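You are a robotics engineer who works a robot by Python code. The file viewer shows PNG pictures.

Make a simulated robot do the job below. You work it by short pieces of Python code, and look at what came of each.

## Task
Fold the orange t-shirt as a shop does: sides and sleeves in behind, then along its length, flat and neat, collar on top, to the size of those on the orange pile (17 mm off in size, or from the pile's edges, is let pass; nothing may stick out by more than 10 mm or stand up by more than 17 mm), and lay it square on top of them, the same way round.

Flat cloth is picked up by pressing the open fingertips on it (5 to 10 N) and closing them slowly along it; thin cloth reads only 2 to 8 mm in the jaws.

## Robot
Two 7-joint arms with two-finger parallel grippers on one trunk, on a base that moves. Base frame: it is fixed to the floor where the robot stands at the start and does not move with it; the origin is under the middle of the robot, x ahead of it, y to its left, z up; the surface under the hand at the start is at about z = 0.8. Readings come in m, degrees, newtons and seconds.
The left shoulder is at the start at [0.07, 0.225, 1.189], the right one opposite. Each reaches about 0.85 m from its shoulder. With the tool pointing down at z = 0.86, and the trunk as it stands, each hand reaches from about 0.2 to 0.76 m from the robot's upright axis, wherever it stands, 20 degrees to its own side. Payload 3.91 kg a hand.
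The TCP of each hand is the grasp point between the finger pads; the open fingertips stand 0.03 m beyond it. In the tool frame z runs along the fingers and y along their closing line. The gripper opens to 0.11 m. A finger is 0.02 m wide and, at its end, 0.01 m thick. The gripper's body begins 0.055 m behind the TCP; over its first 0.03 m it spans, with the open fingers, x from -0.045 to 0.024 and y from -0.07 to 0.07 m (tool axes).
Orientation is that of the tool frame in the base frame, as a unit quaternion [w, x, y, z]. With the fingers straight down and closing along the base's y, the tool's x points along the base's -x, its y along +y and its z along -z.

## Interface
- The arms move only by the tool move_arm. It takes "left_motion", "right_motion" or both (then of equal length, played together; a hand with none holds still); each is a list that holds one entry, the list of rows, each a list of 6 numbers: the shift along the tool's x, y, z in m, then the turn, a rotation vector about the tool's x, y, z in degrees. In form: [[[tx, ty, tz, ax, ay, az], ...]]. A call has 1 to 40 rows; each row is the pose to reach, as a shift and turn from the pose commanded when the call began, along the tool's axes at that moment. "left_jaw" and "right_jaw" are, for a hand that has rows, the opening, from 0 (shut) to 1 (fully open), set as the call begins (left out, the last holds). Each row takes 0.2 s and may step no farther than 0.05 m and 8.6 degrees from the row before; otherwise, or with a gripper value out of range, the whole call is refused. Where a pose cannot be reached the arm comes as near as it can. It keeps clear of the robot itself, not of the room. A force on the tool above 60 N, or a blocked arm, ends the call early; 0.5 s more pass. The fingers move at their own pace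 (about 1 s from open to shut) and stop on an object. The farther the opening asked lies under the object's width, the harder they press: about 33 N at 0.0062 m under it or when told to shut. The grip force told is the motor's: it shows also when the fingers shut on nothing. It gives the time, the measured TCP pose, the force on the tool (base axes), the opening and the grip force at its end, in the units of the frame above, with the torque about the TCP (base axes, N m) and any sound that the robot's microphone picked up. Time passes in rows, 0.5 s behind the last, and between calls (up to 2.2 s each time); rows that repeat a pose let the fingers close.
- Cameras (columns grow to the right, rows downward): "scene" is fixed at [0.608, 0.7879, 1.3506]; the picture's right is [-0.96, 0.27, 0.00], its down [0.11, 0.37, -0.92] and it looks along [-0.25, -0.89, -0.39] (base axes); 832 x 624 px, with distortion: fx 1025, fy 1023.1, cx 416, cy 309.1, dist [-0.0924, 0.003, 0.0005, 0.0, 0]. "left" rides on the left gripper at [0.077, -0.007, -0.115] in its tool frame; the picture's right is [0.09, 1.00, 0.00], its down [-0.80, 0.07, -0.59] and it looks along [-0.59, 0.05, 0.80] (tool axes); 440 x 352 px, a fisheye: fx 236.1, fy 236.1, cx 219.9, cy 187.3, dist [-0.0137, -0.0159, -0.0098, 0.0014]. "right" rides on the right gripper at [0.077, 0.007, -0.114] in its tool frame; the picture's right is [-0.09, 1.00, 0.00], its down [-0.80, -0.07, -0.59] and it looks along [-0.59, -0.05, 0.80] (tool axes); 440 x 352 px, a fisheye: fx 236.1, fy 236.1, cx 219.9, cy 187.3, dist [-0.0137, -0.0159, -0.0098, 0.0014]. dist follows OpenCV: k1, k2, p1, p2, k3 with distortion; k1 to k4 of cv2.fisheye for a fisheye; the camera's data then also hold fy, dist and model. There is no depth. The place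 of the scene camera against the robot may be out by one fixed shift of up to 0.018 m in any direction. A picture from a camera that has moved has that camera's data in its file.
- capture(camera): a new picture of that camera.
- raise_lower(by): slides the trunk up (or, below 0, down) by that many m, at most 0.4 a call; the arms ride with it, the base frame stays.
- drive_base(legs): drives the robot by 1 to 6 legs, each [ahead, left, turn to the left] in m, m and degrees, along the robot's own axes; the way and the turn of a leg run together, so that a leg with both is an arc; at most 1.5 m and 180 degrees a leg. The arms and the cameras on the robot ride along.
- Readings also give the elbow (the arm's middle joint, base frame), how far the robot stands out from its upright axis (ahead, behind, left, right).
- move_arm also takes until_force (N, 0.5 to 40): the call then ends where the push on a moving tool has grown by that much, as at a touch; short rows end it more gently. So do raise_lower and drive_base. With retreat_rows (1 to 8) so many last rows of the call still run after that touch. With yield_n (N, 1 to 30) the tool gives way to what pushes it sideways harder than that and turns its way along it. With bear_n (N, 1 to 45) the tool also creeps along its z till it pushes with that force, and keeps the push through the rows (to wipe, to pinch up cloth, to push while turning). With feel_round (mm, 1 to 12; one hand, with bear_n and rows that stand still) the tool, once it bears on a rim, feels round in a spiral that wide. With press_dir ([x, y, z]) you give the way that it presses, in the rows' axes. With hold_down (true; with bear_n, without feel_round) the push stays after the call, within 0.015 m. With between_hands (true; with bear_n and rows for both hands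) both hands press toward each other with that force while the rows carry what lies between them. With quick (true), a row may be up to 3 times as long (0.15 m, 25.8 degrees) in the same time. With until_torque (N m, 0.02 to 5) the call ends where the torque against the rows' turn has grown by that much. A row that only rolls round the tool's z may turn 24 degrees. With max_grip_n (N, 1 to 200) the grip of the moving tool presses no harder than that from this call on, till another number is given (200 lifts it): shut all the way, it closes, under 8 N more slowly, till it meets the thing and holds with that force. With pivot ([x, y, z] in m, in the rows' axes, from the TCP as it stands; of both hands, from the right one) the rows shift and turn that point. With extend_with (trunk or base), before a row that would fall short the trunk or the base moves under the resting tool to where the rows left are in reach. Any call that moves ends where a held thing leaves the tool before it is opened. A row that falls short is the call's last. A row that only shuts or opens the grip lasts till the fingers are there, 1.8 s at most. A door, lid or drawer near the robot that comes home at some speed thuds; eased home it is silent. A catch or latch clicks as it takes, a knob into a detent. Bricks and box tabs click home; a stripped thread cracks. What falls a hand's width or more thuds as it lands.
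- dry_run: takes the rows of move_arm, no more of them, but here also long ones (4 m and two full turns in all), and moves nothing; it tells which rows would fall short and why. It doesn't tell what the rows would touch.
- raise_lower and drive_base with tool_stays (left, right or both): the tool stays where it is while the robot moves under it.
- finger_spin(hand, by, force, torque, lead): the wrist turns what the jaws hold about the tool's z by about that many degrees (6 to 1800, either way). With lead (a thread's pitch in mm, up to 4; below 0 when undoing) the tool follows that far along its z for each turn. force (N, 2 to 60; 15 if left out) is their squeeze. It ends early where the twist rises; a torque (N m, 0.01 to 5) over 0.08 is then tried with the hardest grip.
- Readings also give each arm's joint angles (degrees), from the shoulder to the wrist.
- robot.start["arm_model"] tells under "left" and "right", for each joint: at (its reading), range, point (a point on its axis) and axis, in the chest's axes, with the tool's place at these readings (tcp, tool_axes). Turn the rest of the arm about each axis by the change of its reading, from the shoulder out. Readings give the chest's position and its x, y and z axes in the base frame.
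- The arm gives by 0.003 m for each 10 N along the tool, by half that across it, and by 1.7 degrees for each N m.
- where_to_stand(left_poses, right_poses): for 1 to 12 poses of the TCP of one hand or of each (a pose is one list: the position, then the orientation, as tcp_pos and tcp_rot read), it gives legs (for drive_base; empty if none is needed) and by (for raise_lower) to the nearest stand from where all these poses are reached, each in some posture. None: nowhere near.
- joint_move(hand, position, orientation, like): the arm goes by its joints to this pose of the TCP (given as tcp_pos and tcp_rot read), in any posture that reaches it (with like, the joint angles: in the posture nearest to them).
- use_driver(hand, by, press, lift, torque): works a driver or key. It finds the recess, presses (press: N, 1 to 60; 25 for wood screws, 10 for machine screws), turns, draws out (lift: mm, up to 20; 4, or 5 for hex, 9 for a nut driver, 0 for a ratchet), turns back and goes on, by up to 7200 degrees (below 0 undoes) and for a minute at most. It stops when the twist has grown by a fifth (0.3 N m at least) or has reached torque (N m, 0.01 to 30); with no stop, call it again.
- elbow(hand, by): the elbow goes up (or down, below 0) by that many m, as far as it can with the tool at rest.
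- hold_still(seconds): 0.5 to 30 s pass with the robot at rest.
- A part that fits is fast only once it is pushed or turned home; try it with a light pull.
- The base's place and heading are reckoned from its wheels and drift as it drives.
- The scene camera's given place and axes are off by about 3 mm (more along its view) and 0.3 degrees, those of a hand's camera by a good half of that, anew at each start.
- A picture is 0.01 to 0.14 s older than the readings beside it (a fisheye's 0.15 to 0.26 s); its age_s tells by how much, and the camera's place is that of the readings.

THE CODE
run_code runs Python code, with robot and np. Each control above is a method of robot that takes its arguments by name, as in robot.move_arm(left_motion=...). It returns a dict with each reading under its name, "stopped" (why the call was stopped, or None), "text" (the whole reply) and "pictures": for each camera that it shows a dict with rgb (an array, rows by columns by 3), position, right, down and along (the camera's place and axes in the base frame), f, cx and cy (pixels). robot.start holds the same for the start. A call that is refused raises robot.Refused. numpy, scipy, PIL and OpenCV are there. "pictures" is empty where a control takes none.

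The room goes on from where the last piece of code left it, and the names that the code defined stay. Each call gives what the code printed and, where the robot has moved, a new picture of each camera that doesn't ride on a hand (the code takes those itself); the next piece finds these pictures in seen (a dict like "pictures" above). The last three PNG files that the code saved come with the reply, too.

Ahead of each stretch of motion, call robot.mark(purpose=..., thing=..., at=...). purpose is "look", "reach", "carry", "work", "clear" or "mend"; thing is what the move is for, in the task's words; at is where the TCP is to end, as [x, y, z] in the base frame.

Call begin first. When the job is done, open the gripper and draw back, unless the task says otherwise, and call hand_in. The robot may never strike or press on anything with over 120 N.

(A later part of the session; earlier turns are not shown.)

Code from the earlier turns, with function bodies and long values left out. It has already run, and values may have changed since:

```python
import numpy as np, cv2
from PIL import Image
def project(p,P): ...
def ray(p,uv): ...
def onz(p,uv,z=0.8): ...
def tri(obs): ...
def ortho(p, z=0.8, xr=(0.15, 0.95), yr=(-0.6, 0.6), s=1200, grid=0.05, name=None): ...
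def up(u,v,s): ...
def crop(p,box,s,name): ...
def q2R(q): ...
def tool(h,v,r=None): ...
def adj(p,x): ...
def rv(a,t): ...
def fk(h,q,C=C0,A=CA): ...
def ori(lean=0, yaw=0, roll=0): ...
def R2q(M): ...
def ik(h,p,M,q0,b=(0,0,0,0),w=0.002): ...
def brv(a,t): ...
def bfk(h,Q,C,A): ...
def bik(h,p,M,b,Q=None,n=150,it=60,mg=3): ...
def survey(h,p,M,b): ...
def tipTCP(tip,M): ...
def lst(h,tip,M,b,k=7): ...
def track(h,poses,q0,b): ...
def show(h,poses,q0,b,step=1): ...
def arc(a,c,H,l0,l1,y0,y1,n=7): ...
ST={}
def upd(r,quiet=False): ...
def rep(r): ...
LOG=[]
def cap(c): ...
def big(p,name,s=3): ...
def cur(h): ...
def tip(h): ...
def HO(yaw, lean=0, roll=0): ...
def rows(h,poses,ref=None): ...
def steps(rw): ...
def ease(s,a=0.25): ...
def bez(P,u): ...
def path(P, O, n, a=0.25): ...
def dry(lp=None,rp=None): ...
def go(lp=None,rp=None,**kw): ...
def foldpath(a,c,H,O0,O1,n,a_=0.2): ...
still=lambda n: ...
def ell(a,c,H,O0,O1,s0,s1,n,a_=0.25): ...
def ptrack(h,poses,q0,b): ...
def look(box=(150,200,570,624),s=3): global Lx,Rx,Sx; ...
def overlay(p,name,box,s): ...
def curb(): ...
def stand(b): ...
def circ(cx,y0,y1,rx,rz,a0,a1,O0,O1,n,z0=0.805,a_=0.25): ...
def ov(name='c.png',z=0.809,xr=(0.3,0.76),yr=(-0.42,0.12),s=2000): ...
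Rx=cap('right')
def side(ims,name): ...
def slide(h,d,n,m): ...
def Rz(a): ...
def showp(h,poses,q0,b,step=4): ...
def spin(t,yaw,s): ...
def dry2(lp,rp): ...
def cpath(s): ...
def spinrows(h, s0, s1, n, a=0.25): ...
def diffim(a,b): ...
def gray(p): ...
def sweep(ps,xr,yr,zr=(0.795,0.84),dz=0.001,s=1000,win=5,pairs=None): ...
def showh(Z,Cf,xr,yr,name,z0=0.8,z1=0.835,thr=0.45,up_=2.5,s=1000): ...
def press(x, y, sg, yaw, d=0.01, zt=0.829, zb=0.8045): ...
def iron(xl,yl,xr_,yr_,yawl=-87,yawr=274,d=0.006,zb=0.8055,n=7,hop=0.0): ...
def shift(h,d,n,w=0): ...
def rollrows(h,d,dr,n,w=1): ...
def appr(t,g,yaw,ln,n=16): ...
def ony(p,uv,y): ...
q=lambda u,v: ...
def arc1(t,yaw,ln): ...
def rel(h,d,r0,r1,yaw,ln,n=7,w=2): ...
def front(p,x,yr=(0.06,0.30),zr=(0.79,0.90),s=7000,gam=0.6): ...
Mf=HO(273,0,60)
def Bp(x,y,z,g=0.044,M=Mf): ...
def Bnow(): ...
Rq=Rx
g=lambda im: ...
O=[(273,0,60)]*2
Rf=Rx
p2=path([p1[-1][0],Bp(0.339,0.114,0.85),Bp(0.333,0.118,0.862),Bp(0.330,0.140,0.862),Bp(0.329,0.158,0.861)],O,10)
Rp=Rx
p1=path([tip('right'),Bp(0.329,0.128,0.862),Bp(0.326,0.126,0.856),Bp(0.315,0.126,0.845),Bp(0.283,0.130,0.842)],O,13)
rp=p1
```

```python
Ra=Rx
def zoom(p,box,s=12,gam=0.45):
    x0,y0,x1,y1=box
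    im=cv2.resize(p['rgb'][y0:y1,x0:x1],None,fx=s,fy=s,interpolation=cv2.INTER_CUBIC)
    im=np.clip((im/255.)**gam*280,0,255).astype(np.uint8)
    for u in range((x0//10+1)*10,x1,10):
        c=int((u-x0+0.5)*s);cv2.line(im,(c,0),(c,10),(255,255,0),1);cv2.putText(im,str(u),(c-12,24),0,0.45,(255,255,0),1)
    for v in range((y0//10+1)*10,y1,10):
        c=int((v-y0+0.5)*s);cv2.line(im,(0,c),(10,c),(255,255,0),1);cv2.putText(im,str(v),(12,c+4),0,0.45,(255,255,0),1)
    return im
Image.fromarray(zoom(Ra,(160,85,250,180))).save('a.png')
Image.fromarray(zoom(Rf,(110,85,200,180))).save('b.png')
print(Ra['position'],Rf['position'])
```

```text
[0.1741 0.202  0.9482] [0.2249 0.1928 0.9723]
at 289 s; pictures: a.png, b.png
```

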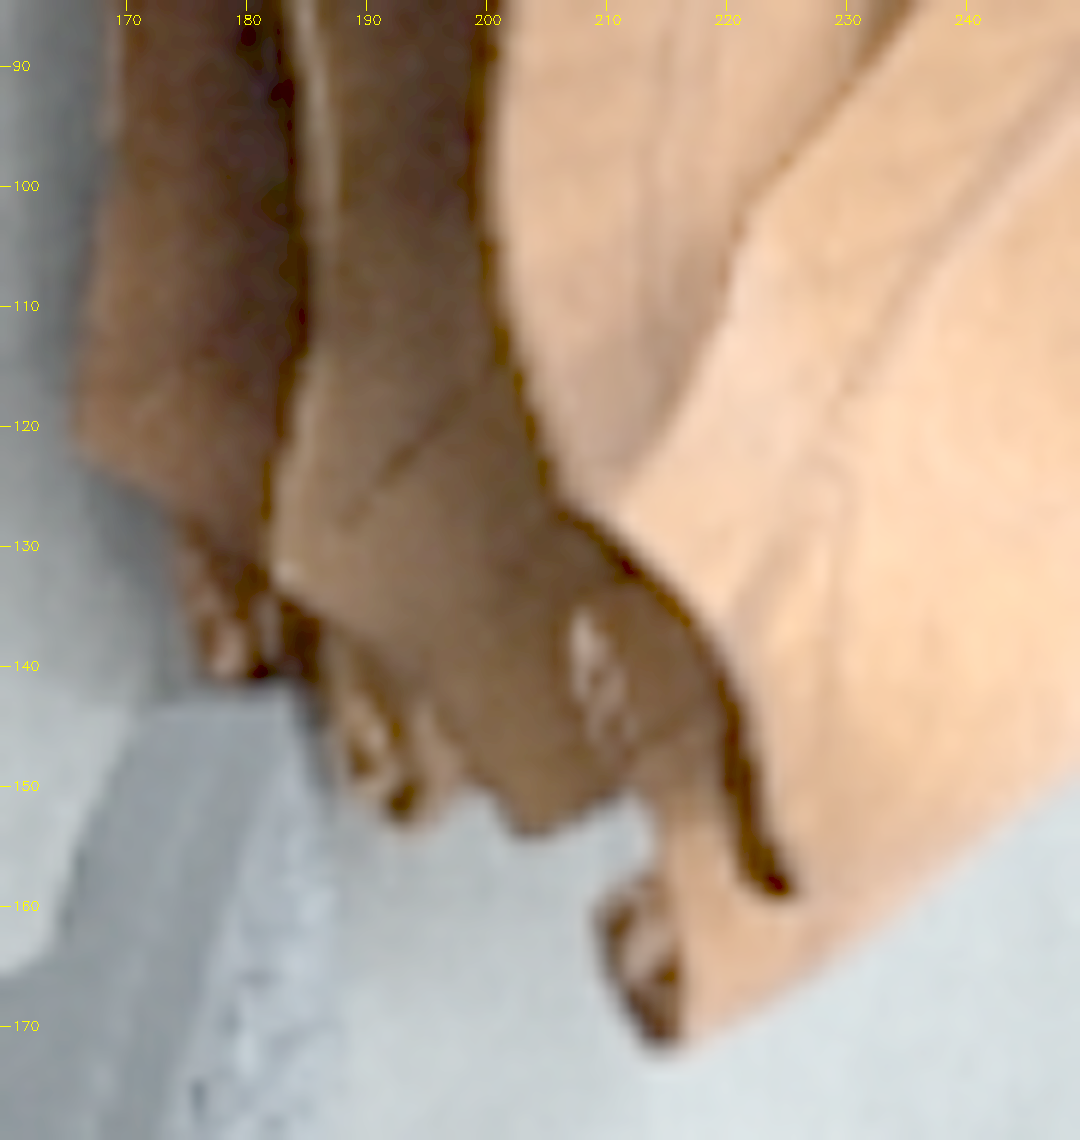

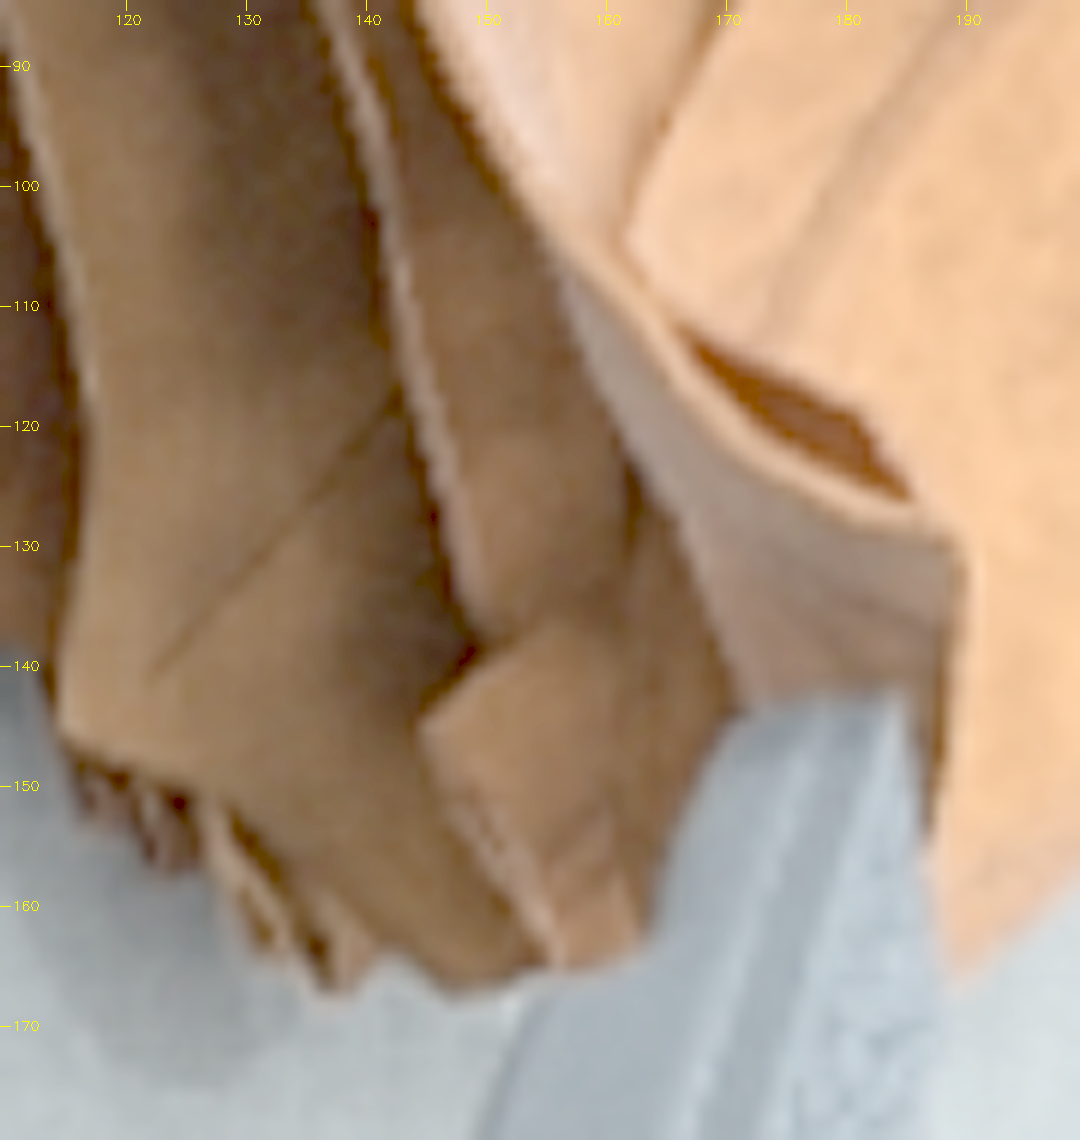

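```python
Image.fromarray(zoom(Rq,(120,0,210,80))).save('a.png')
print('flap corner',tri([(Ra,(207.5,135.5)),(Rf,(144.5,145))]))
print('pile collar tip',tri([(Ra,(182,133)),(Rf,(114,145))]))
print('pile shoulder corner',tri([(Ra,(203.5,154)),(Rf,(147.5,167))]))
print('pile ring',tri([(Ra,(193,153)),(Rf,(137,167))]))
for nm,uv in dict(ringlow=(209,160),ringout=(214.5,172),topcorner=(226,159),collartip=(206,127)).items():
    print(nm,[onz(Ra,[uv],z)[0].round(4).tolist() for z in (0.825,0.835,0.845,0.855,0.865)])
```

```text
flap corner (array([0.33418346, 0.12654775, 0.83726072]), [0.0001, 0.0001])
pile collar tip (array([0.3143914 , 0.13436734, 0.82554534]), [0.0004, 0.0004])
pile shoulder corner (array([0.34145684, 0.10176852, 0.82565582]), [0.0009, 0.0009])
pile ring (array([0.33706455, 0.10266853, 0.81640555]), [0.0014, 0.0014])
ringlow [[0.3506, 0.0916, 0.825], [0.3363, 0.1006, 0.835], [0.3219, 0.1095, 0.845], [0.3076, 0.1185, 0.855], [0.2933, 0.1275, 0.865]]
ringout [[0.3588, 0.0729, 0.825], [0.3438, 0.0834, 0.835], [0.3288, 0.0939, 0.845], [0.3138, 0.1043, 0.855], [0.2989, 0.1148, 0.865]]
topcorner [[0.3851, 0.0764, 0.825], [0.3679, 0.0866, 0.835], [0.3508, 0.0968, 0.845], [0.3337, 0.107, 0.855], [0.3166, 0.1172, 0.865]]
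collartip [[0.3506, 0.1275, 0.825], [0.3363, 0.1335, 0.835], [0.322, 0.1396, 0.845], [0.3077, 0.1456, 0.855], [0.2933, 0.1517, 0.865]]
at 289 s; pictures: a.png
```

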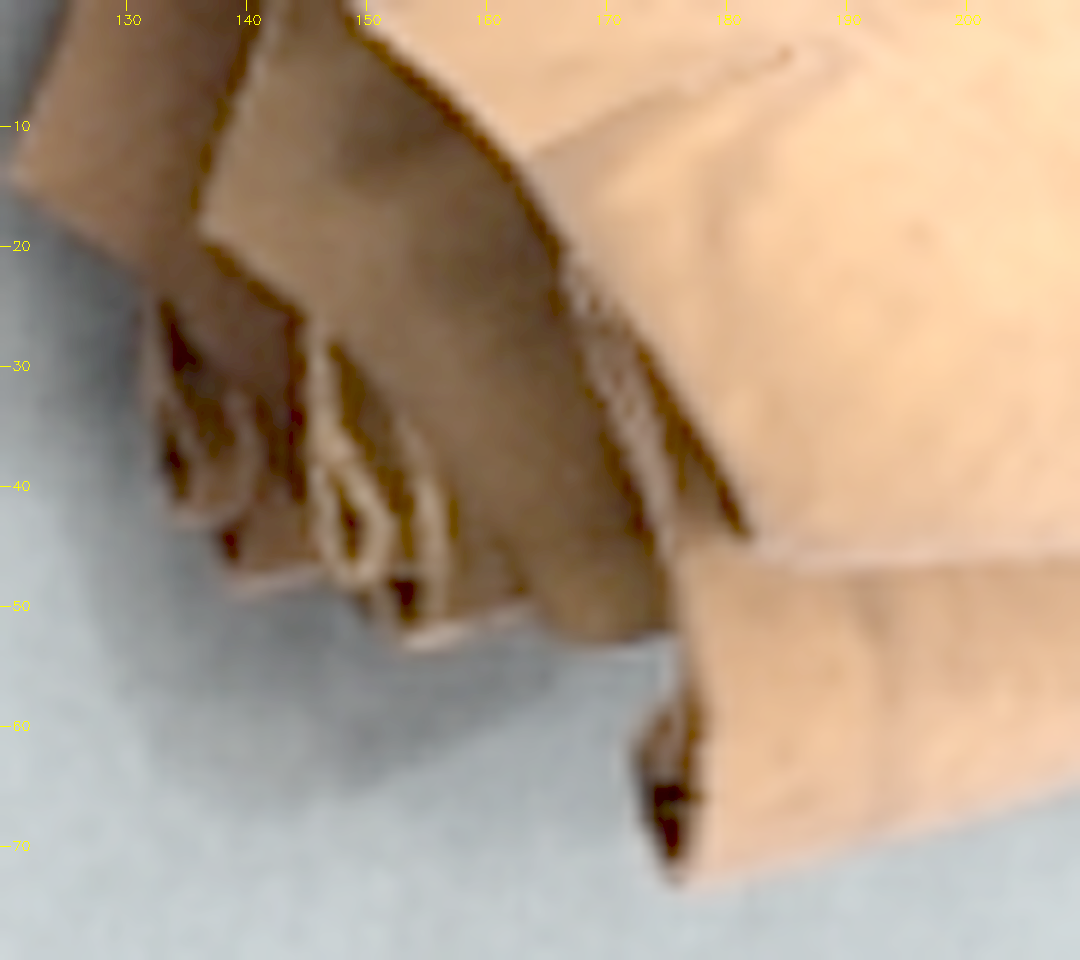

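```python
def fcorn(t=None,M=None,gap=None):
    if t is None: t=tip('right');M=cur('right')[1];gap=ST['right_finger_gap']
    return {n+s:t+M[:,1]*o+M[:,0]*e for n,o in dict(B=-gap/2-0.01,L=-gap/2,U=gap/2,T=gap/2+0.01).items() for s,e in (('l',0.01),('r',-0.01))}
def zf(p,box,s=10,pts={}):
    im=zoom(p,box,s)
    for n,q in pts.items():
        u,v=project(p,np.array(q)[None])[0];c=(int((u-box[0]+0.5)*s),int((v-box[1]+0.5)*s))
        cv2.circle(im,c,3,(255,0,0),-1);cv2.putText(im,n,(c[0]+4,c[1]-4),0,0.5,(255,0,0),1)
    return im
Image.fromarray(zf(Ra,(150,115,290,195),10,fcorn())).save('a.png')
OP=(285,0,63);Mp=HO(*OP);print(Mp.round(3))
rp=path([tip('right'),(0.290,0.115,0.858),(0.295,0.095,0.838),(0.312,0.098,0.833)],[(273,0,60),OP],9)
print(robot.dry_run(right_motion=rows('right',rp+path([rp[-1][0],(0.3465,0.107,0.8365),(0.351,0.143,0.845)],[OP]*2,6)))['text'])
showp('right',rp,np.array(ST['right_joint angles']),curb(),3)
```

```text
[[-0.259  0.439  0.861]
 [ 0.966  0.118  0.231]
 [ 0.     0.891 -0.454]]
every row is in reach
   r [0.299, 0.129, 0.869] [-51, 10, -29, 118, 27, -2, 84] [-0.17, -0.03, 1.13] 0.0
   r [0.295, 0.11, 0.852] [-51, 16, -25, 116, 22, 0, 90] [-0.17, -0.07, 1.14] 0.0
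   r [0.306, 0.098, 0.836] [-48, 21, -22, 112, 16, 1, 95] [-0.15, -0.09, 1.13] 0.0
   r [0.312, 0.098, 0.833] [-47, 22, -21, 111, 15, 1, 96] [-0.14, -0.1, 1.13] 0.0
at 289 s; pictures: scene, a.png
```

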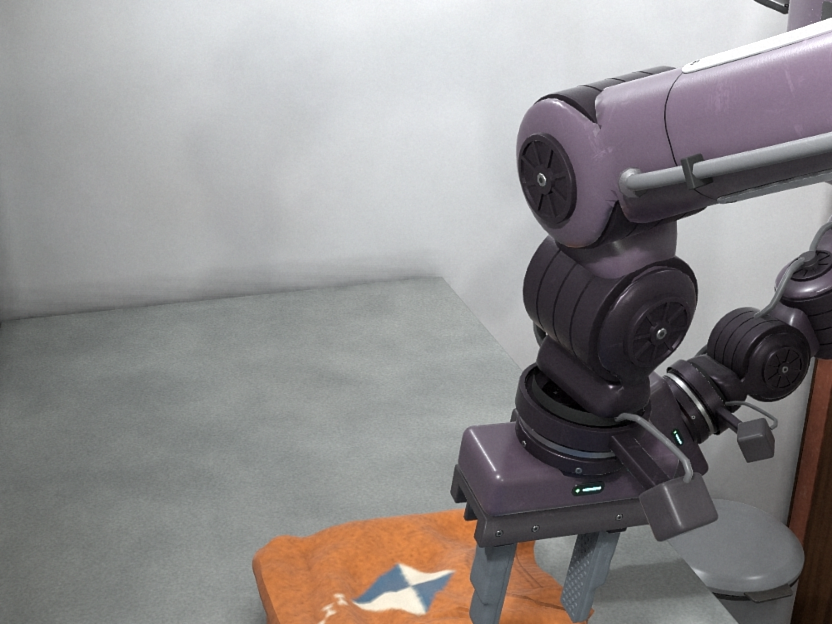

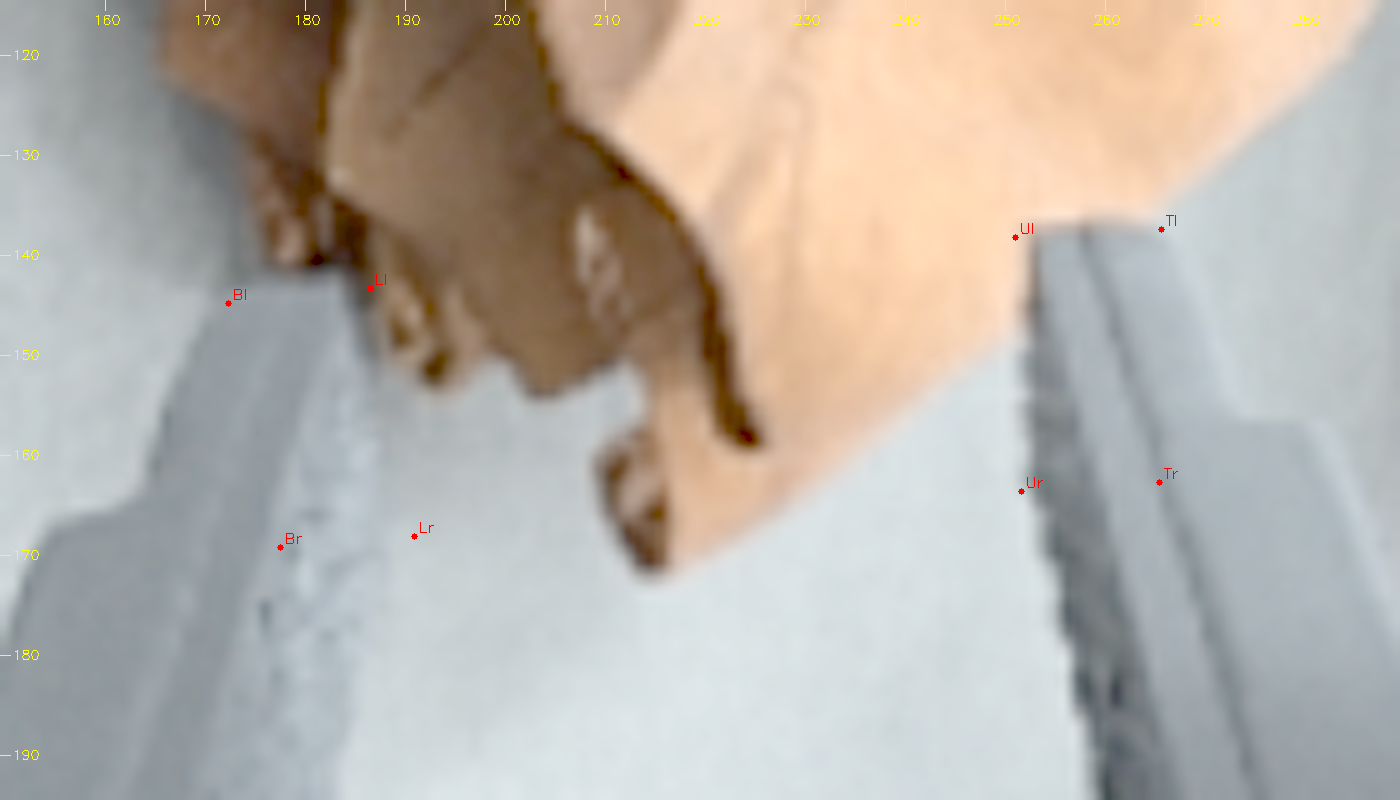

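```python
rp=path([tip('right'),(0.285,0.115,0.858),(0.293,0.095,0.836),(0.316,0.099,0.832)],[(273,0,60),OP],9)
robot.mark(purpose='reach',thing='orange t-shirt (hem of the lower side flap)',at=(rp[-1][0]-0.03*Mp[:,2]).round(3).tolist())
go(None,rp+[rp[-1]],right_jaw=0.1)
look(box=(430,380,830,624),s=3)
Rb=Rx
pts=fcorn();pts['F']=(0.3342,0.1265,0.8373);pts['pile']=(0.3144,0.1344,0.8255)
Image.fromarray(zf(Rb,(160,70,290,190),9,pts)).save('c.png')
```

```text
t 291.6 stopped None base [-0.0213, 0.2411, -0.1] chest [-0.0002, 0.24, 1.3314] out [0.47, 0.26, 0.47, 0.41]
  l tip [0.3996, 0.3348, 0.9397] z [0.09, -0.13, -0.99] x [-0.04, 0.99, -0.14] F [1.4, 0.2, 0.3] gap 0.0493 grip 0.0 q [95.2, 37.6, -115.7, 116.6, -58.9, -10.5, 78.5] el [0.297, 0.633, 1.344]
  r tip [0.3154, 0.0987, 0.8318] z [0.86, 0.23, -0.46] x [-0.26, 0.97, -0.0] F [0.7, 0.5, -3.4] gap 0.0109 grip 0.1 q [-48.5, 23.5, -22.2, 112.3, 16.1, 3.2, 96.2] el [-0.15, -0.097, 1.132]
  extra {"right joints allow a turn about the tool's z of": [90.0, -290.0], 'stops so far': 2}
at 292 s; pictures: scene, a.png, b.png, c.png
```

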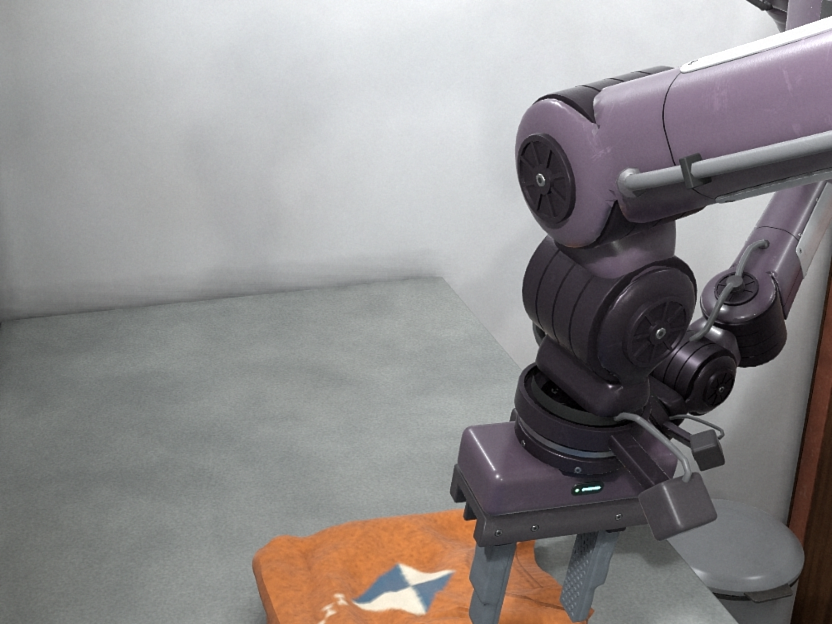

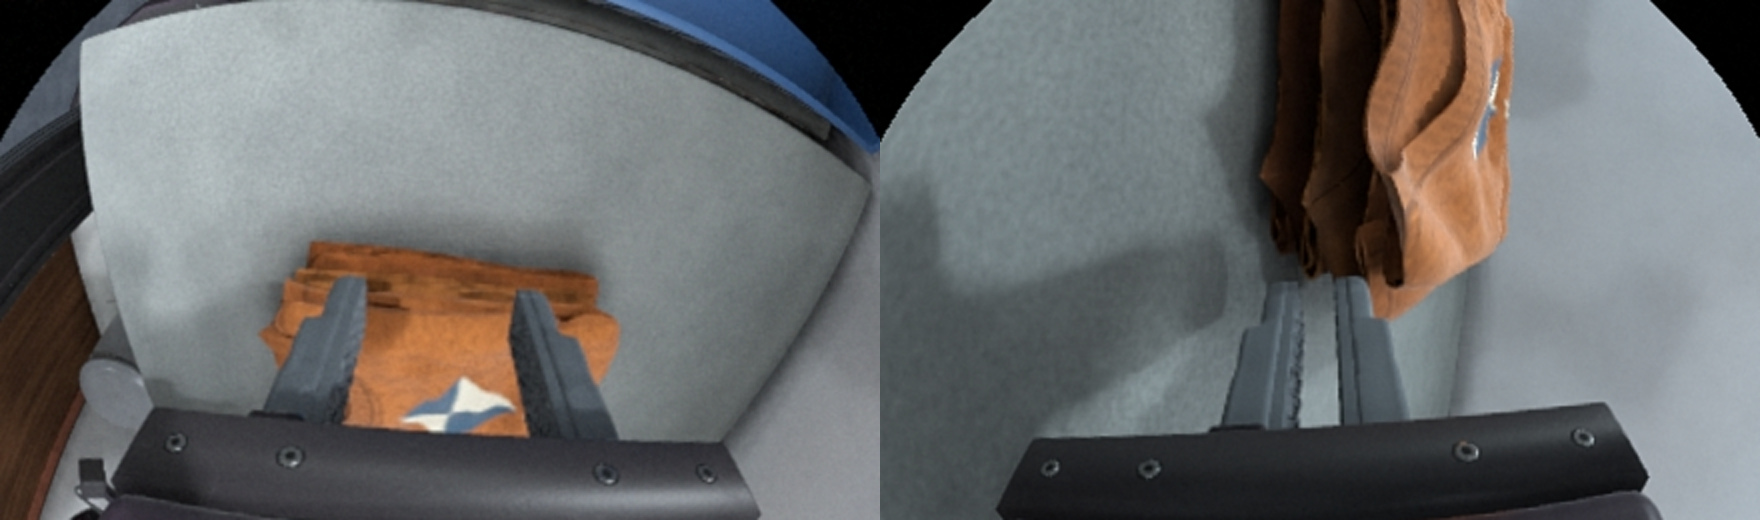

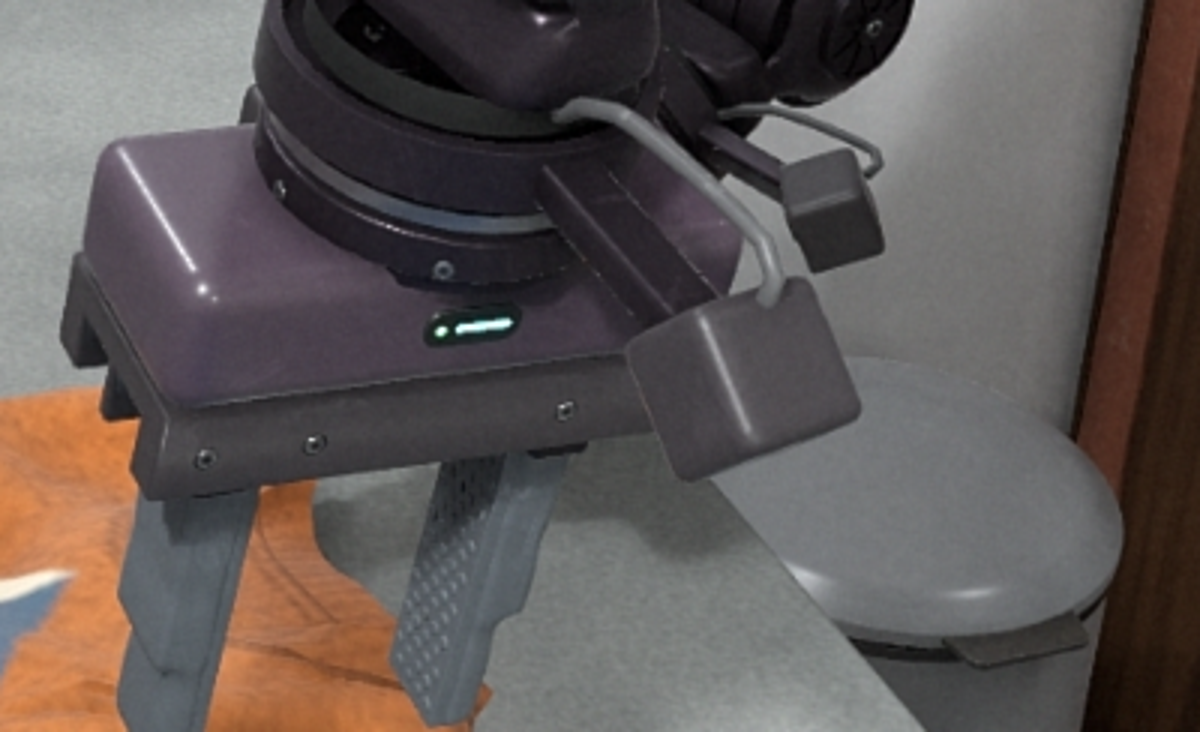

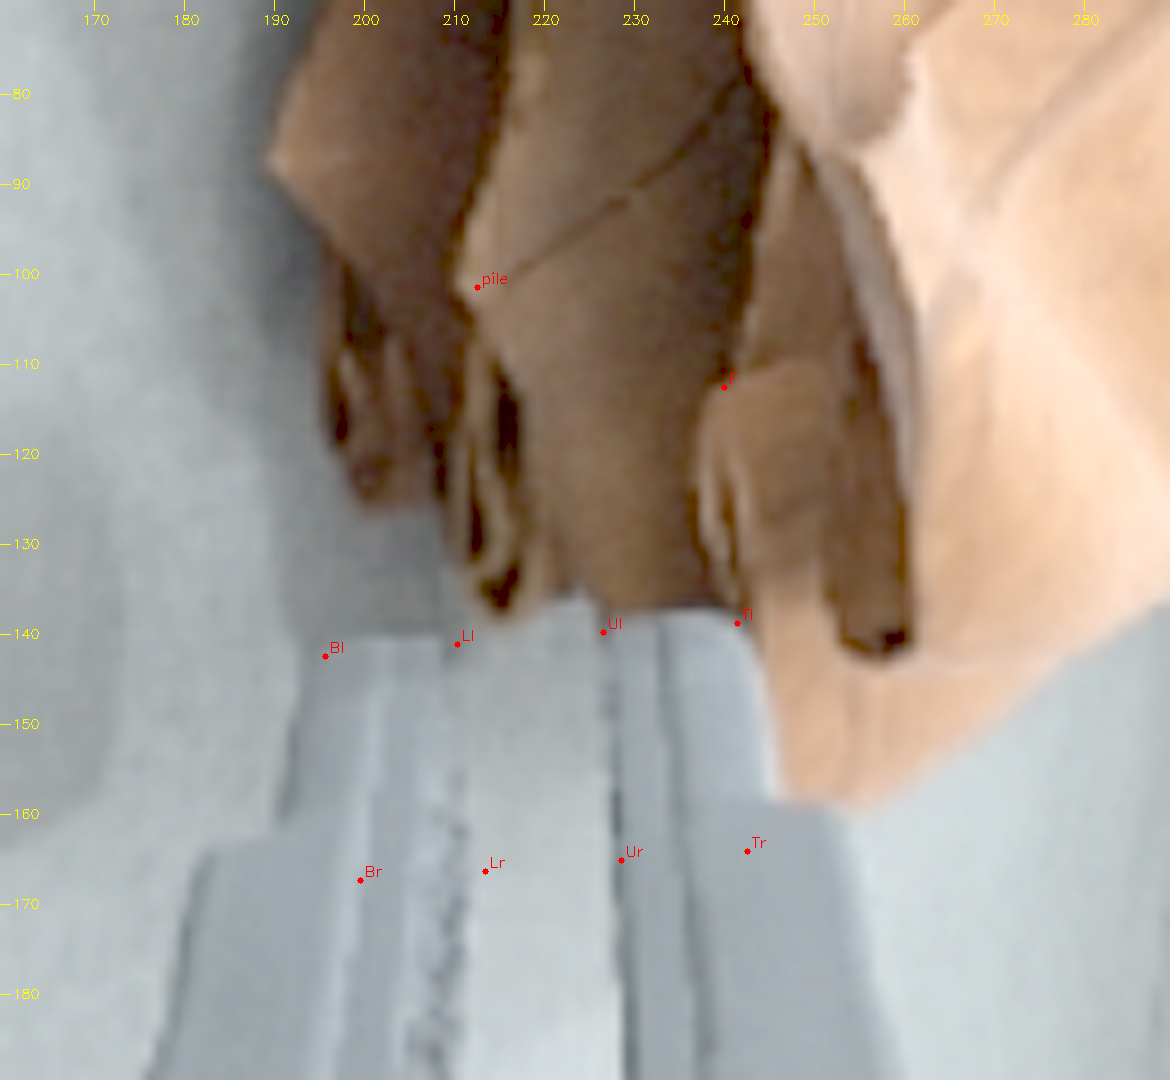

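```python
print(Rb['position'])
print('flap corner',tri([(Ra,(207.5,135.5)),(Rb,(238.5,113))]),tri([(Rf,(144.5,145)),(Rb,(238.5,113))]))
print('pile collar tip',tri([(Ra,(182,133)),(Rb,(210.5,101.5))]))
print('top corner outer',tri([(Ra,(225.5,159.5)),(Rb,(260,142))]))
print('top corner lower',tri([(Ra,(221,158)),(Rb,(253.5,141))]))
print('ring out',tri([(Ra,(215.5,172.5)),(Rb,(247,159.5))]))
print('collar tip',tri([(Ra,(206,127)),(Rb,(250,86))]))
def line(p,uv,xs):
    d=ray(p,[uv])[0];return [(p['position']+d*(x-p['position'][0])/d[0]).round(4).tolist() for x in xs]
for nm,uv in dict(bodyhem=(242,105),underflap=(251,125),flaphem=(243,140),flaphem2=(238,125),topedge=(261,120),topedge2=(257,95)).items(): print(nm,line(Rb,uv,(0.32,0.33,0.34,0.35,0.36)))
```

```text
[0.1749 0.1411 0.9044]
flap corner (array([0.33610974, 0.12570065, 0.83563464]), [0.0003, 0.0003]) (array([0.33544599, 0.12588244, 0.8356751 ]), [0.0, 0.0])
pile collar tip (array([0.31643566, 0.13392402, 0.82323488]), [0.0005, 0.0005])
top corner outer (array([0.33289671, 0.10694143, 0.85472395]), [0.0002, 0.0002])
top corner lower (array([0.33438891, 0.10660896, 0.84927315]), [0.0002, 0.0002])
ring out (array([0.32752273, 0.09430701, 0.847266  ]), [0.0004, 0.0004])
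collar tip (array([0.30853132, 0.14538061, 0.85403601]), [0.0004, 0.0004])
bodyhem [[0.32, 0.133, 0.8445], [0.33, 0.1324, 0.8403], [0.34, 0.1318, 0.8362], [0.35, 0.1313, 0.8321], [0.36, 0.1307, 0.8279]]
underflap [[0.32, 0.1203, 0.8516], [0.33, 0.1188, 0.8479], [0.34, 0.1174, 0.8443], [0.35, 0.116, 0.8406], [0.36, 0.1145, 0.837]]
flaphem [[0.32, 0.1094, 0.8466], [0.33, 0.1073, 0.8426], [0.34, 0.1051, 0.8386], [0.35, 0.1029, 0.8346], [0.36, 0.1007, 0.8306]]
flaphem2 [[0.32, 0.1192, 0.8423], [0.33, 0.1177, 0.8381], [0.34, 0.1162, 0.8338], [0.35, 0.1147, 0.8295], [0.36, 0.1132, 0.8252]]
topedge [[0.32, 0.1244, 0.8581], [0.33, 0.1232, 0.855], [0.34, 0.1221, 0.8518], [0.35, 0.1209, 0.8486], [0.36, 0.1198, 0.8454]]
topedge2 [[0.32, 0.1404, 0.8544], [0.33, 0.1403, 0.851], [0.34, 0.1402, 0.8475], [0.35, 0.1402, 0.8441], [0.36, 0.1401, 0.8406]]
at 292 s; pictures: none, as the robot has not moved
```

```python
rp=path([tip('right'),(0.330,0.104,0.831),(0.330,0.104,0.833),(0.334,0.103,0.838),(0.339,0.1025,0.838)],[OP]*2,7)
print([t.round(4).tolist() for t,M in rp])
robot.mark(purpose='reach',thing='orange t-shirt (hem of the lower side flap)',at=(rp[-1][0]-0.03*Mp[:,2]).round(3).tolist())
go(None,rp)
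look(box=(430,380,830,624),s=3)
Rc=Rx
pts=fcorn();pts['F']=(0.3357,0.126,0.8357);pts['h']=(0.340,0.105,0.8385)
Image.fromarray(zf(Rc,(160,70,290,190),9,pts)).save('c.png')
```

```text
[[0.3183, 0.0998, 0.8317], [0.3246, 0.1019, 0.8319], [0.329, 0.1031, 0.8331], [0.3321, 0.1033, 0.835], [0.3351, 0.103, 0.8369], [0.3379, 0.1026, 0.8379], [0.339, 0.1025, 0.838]]
t 293.3 stopped None base [-0.0213, 0.2411, -0.1] chest [-0.0001, 0.24, 1.3314] out [0.47, 0.26, 0.47, 0.4]
  l tip [0.3996, 0.3348, 0.9398] z [0.09, -0.13, -0.99] x [-0.04, 0.99, -0.14] F [1.4, 0.1, 0.3] gap 0.0493 grip 0.0 q [95.2, 37.6, -115.7, 116.6, -58.9, -10.5, 78.5] el [0.296, 0.633, 1.344]
  r tip [0.339, 0.1028, 0.8385] z [0.86, 0.23, -0.45] x [-0.26, 0.97, 0.0] F [0.8, 0.6, -3.2] gap 0.0109 grip 0.1 q [-45.4, 22.7, -22.0, 112.4, 14.8, 0.7, 96.4] el [-0.14, -0.093, 1.12]
  extra {"right joints allow a turn about the tool's z of": [90.0, -290.0], 'stops so far': 2}
at 293 s; pictures: scene, a.png, b.png, c.png
```

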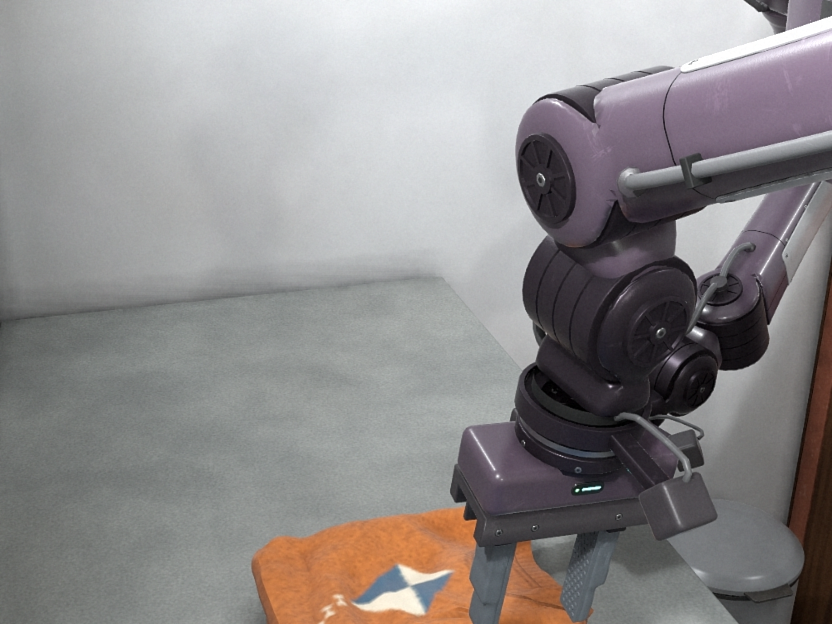

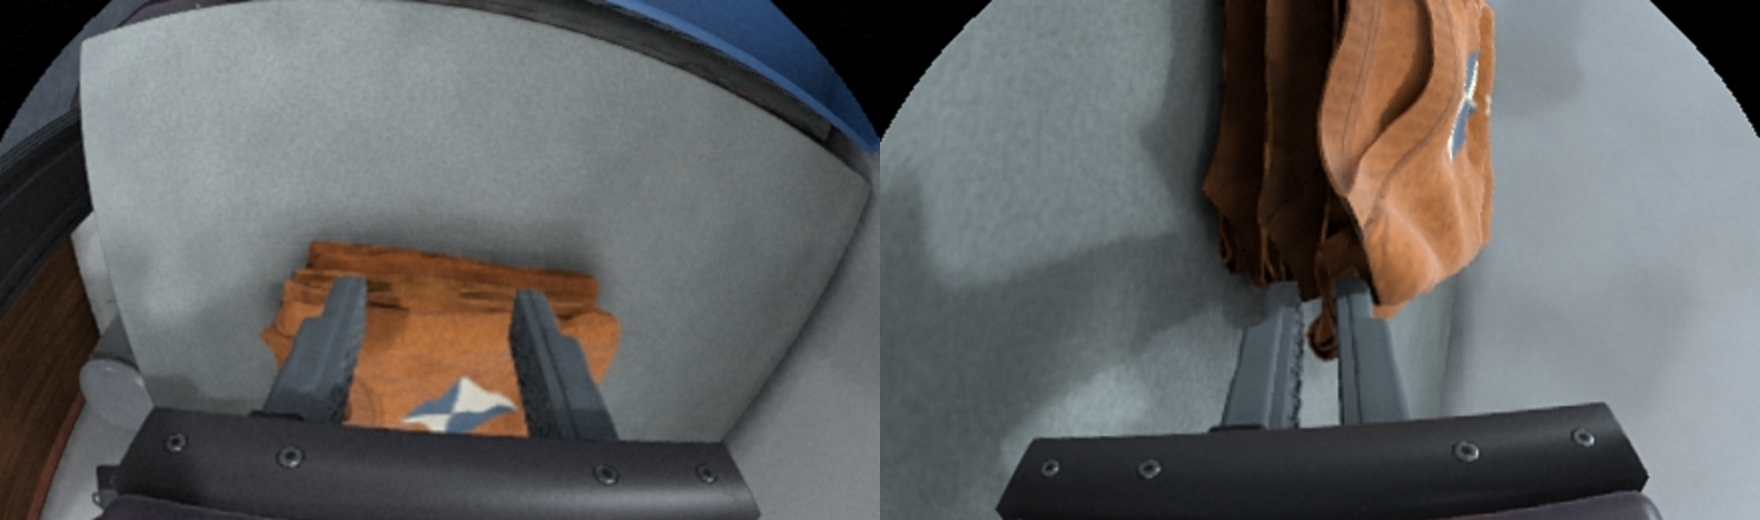

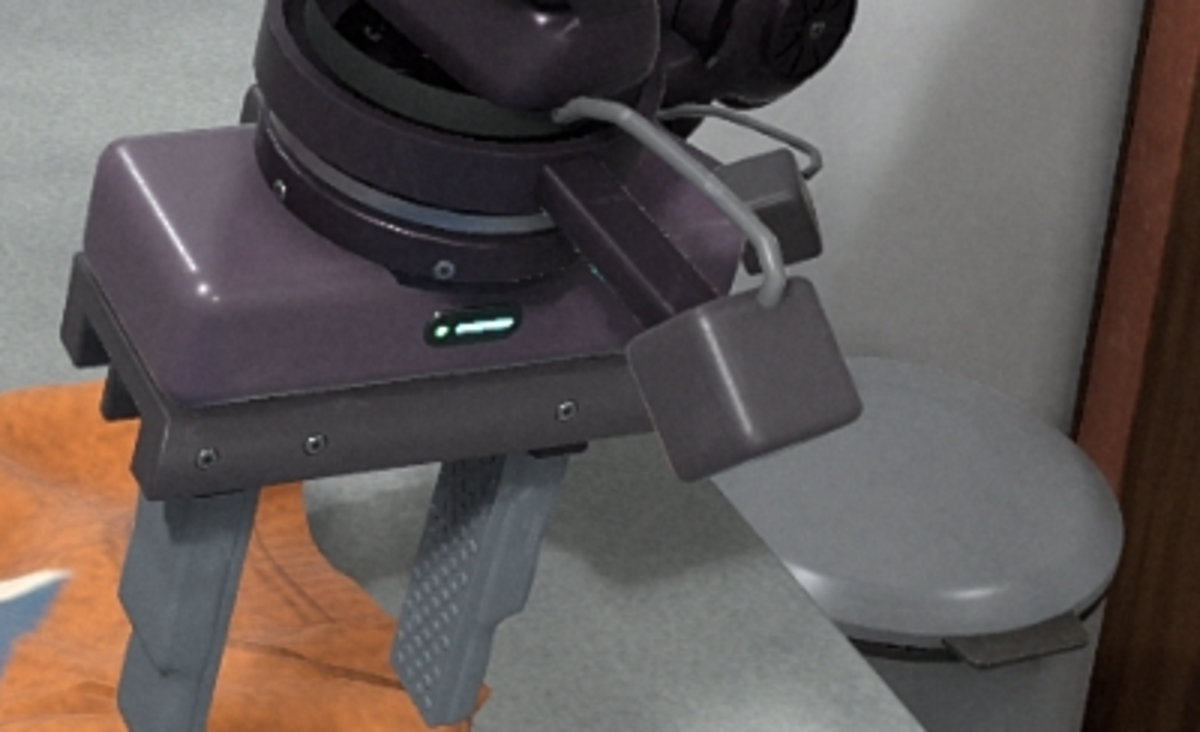

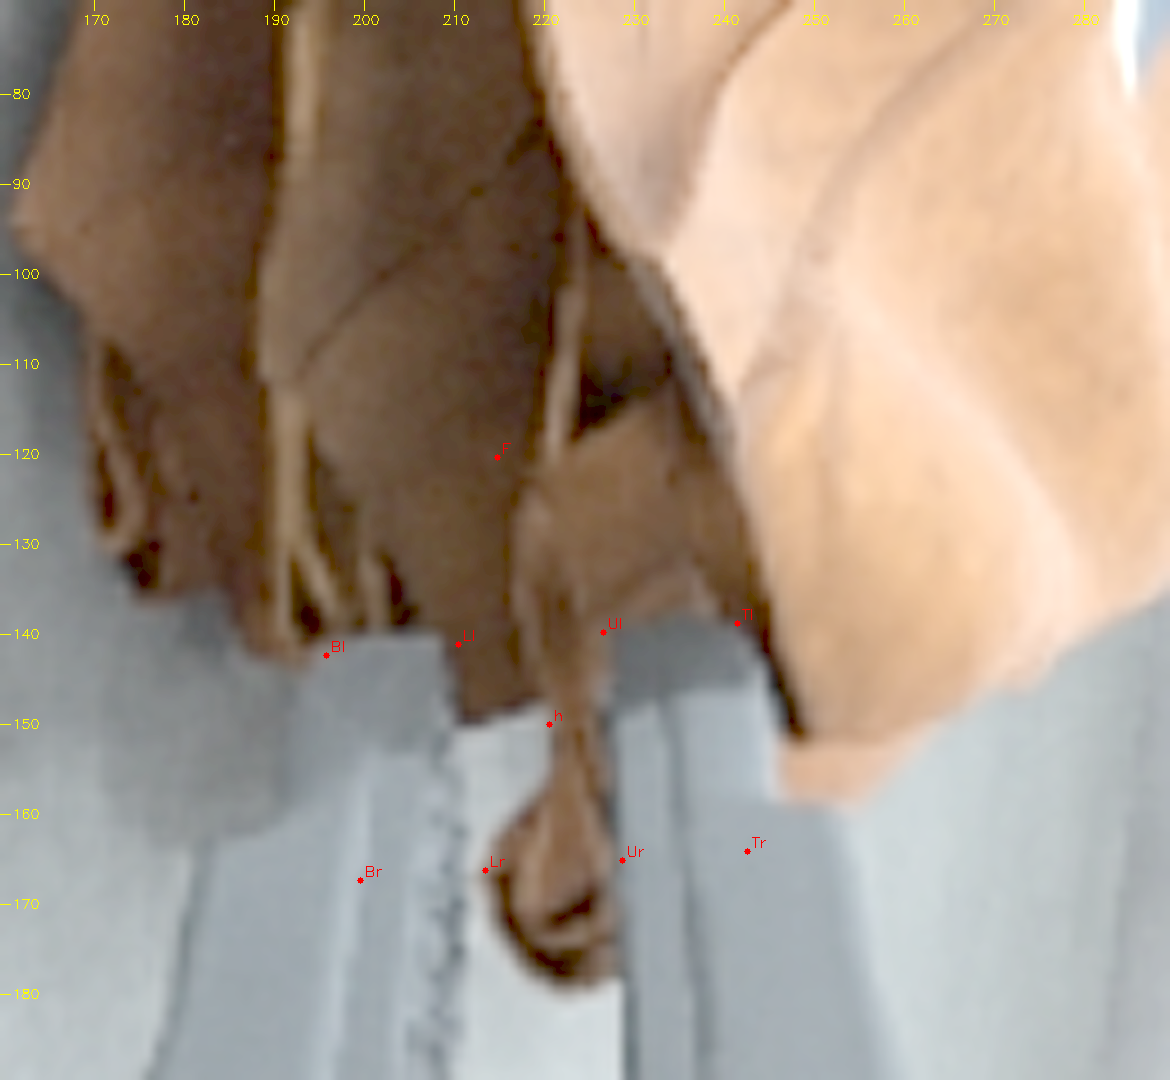

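```python
rp=path([tip('right'),(0.3463,0.1035,0.8362)],[OP]*2,3)
robot.mark(purpose='reach',thing='orange t-shirt (hem of the lower side flap)',at=(rp[-1][0]-0.03*Mp[:,2]).round(3).tolist())
go(None,rp)
Rd=cap('right');pts=fcorn()
r=upd(robot.move_arm(right_motion=still(1),right_jaw=0.0))
look(box=(430,380,830,624),s=3)
Image.fromarray(np.hstack([zf(Rd,(180,90,270,190),9,pts),zf(Rx,(180,90,270,190),9,fcorn())])).save('c.png')
```

```text
t 294.1 stopped None base [-0.0213, 0.2411, -0.1] chest [-0.0001, 0.24, 1.3314] out [0.47, 0.26, 0.47, 0.4]
  l tip [0.3997, 0.3349, 0.9398] z [0.09, -0.13, -0.99] x [-0.04, 0.99, -0.14] F [1.4, 0.2, 0.3] gap 0.0493 grip 0.0 q [95.2, 37.6, -115.7, 116.6, -58.9, -10.5, 78.5] el [0.296, 0.633, 1.344]
  r tip [0.346, 0.1034, 0.8364] z [0.86, 0.23, -0.46] x [-0.26, 0.97, -0.0] F [1.2, -0.2, -1.5] gap 0.0109 grip 0.1 q [-44.1, 22.2, -22.1, 111.8, 14.6, -0.5, 96.1] el [-0.135, -0.091, 1.115]
  extra {"right joints allow a turn about the tool's z of": [90.0, -300.0], 'stops so far': 2}
t 295.1 stopped None base [-0.0213, 0.2411, -0.1] chest [-0.0001, 0.2401, 1.3314] out [0.47, 0.26, 0.47, 0.4]
  l tip [0.3996, 0.3349, 0.9398] z [0.09, -0.13, -0.99] x [-0.04, 0.99, -0.14] F [1.4, 0.2, 0.2] gap 0.0493 grip 0.1 q [95.2, 37.6, -115.7, 116.6, -58.9, -10.5, 78.5] el [0.296, 0.633, 1.344]
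  r tip [0.3467, 0.103, 0.8363] z [0.86, 0.23, -0.46] x [-0.26, 0.97, -0.0] F [0.7, -0.1, -1.0] gap 0.0018 grip 32.5 q [-44.0, 22.3, -22.0, 111.9, 14.5, -0.7, 96.2] el [-0.135, -0.091, 1.115]
  extra {'left_mean force': [1.39, 0.18, 0.23], 'right_mean force': [0.79, -0.18, -1.43], "right joints allow a turn about the tool's z of": [90.0, -300.0], 'stops so far': 2}
at 297 s; pictures: scene, a.png, b.png, c.png
```

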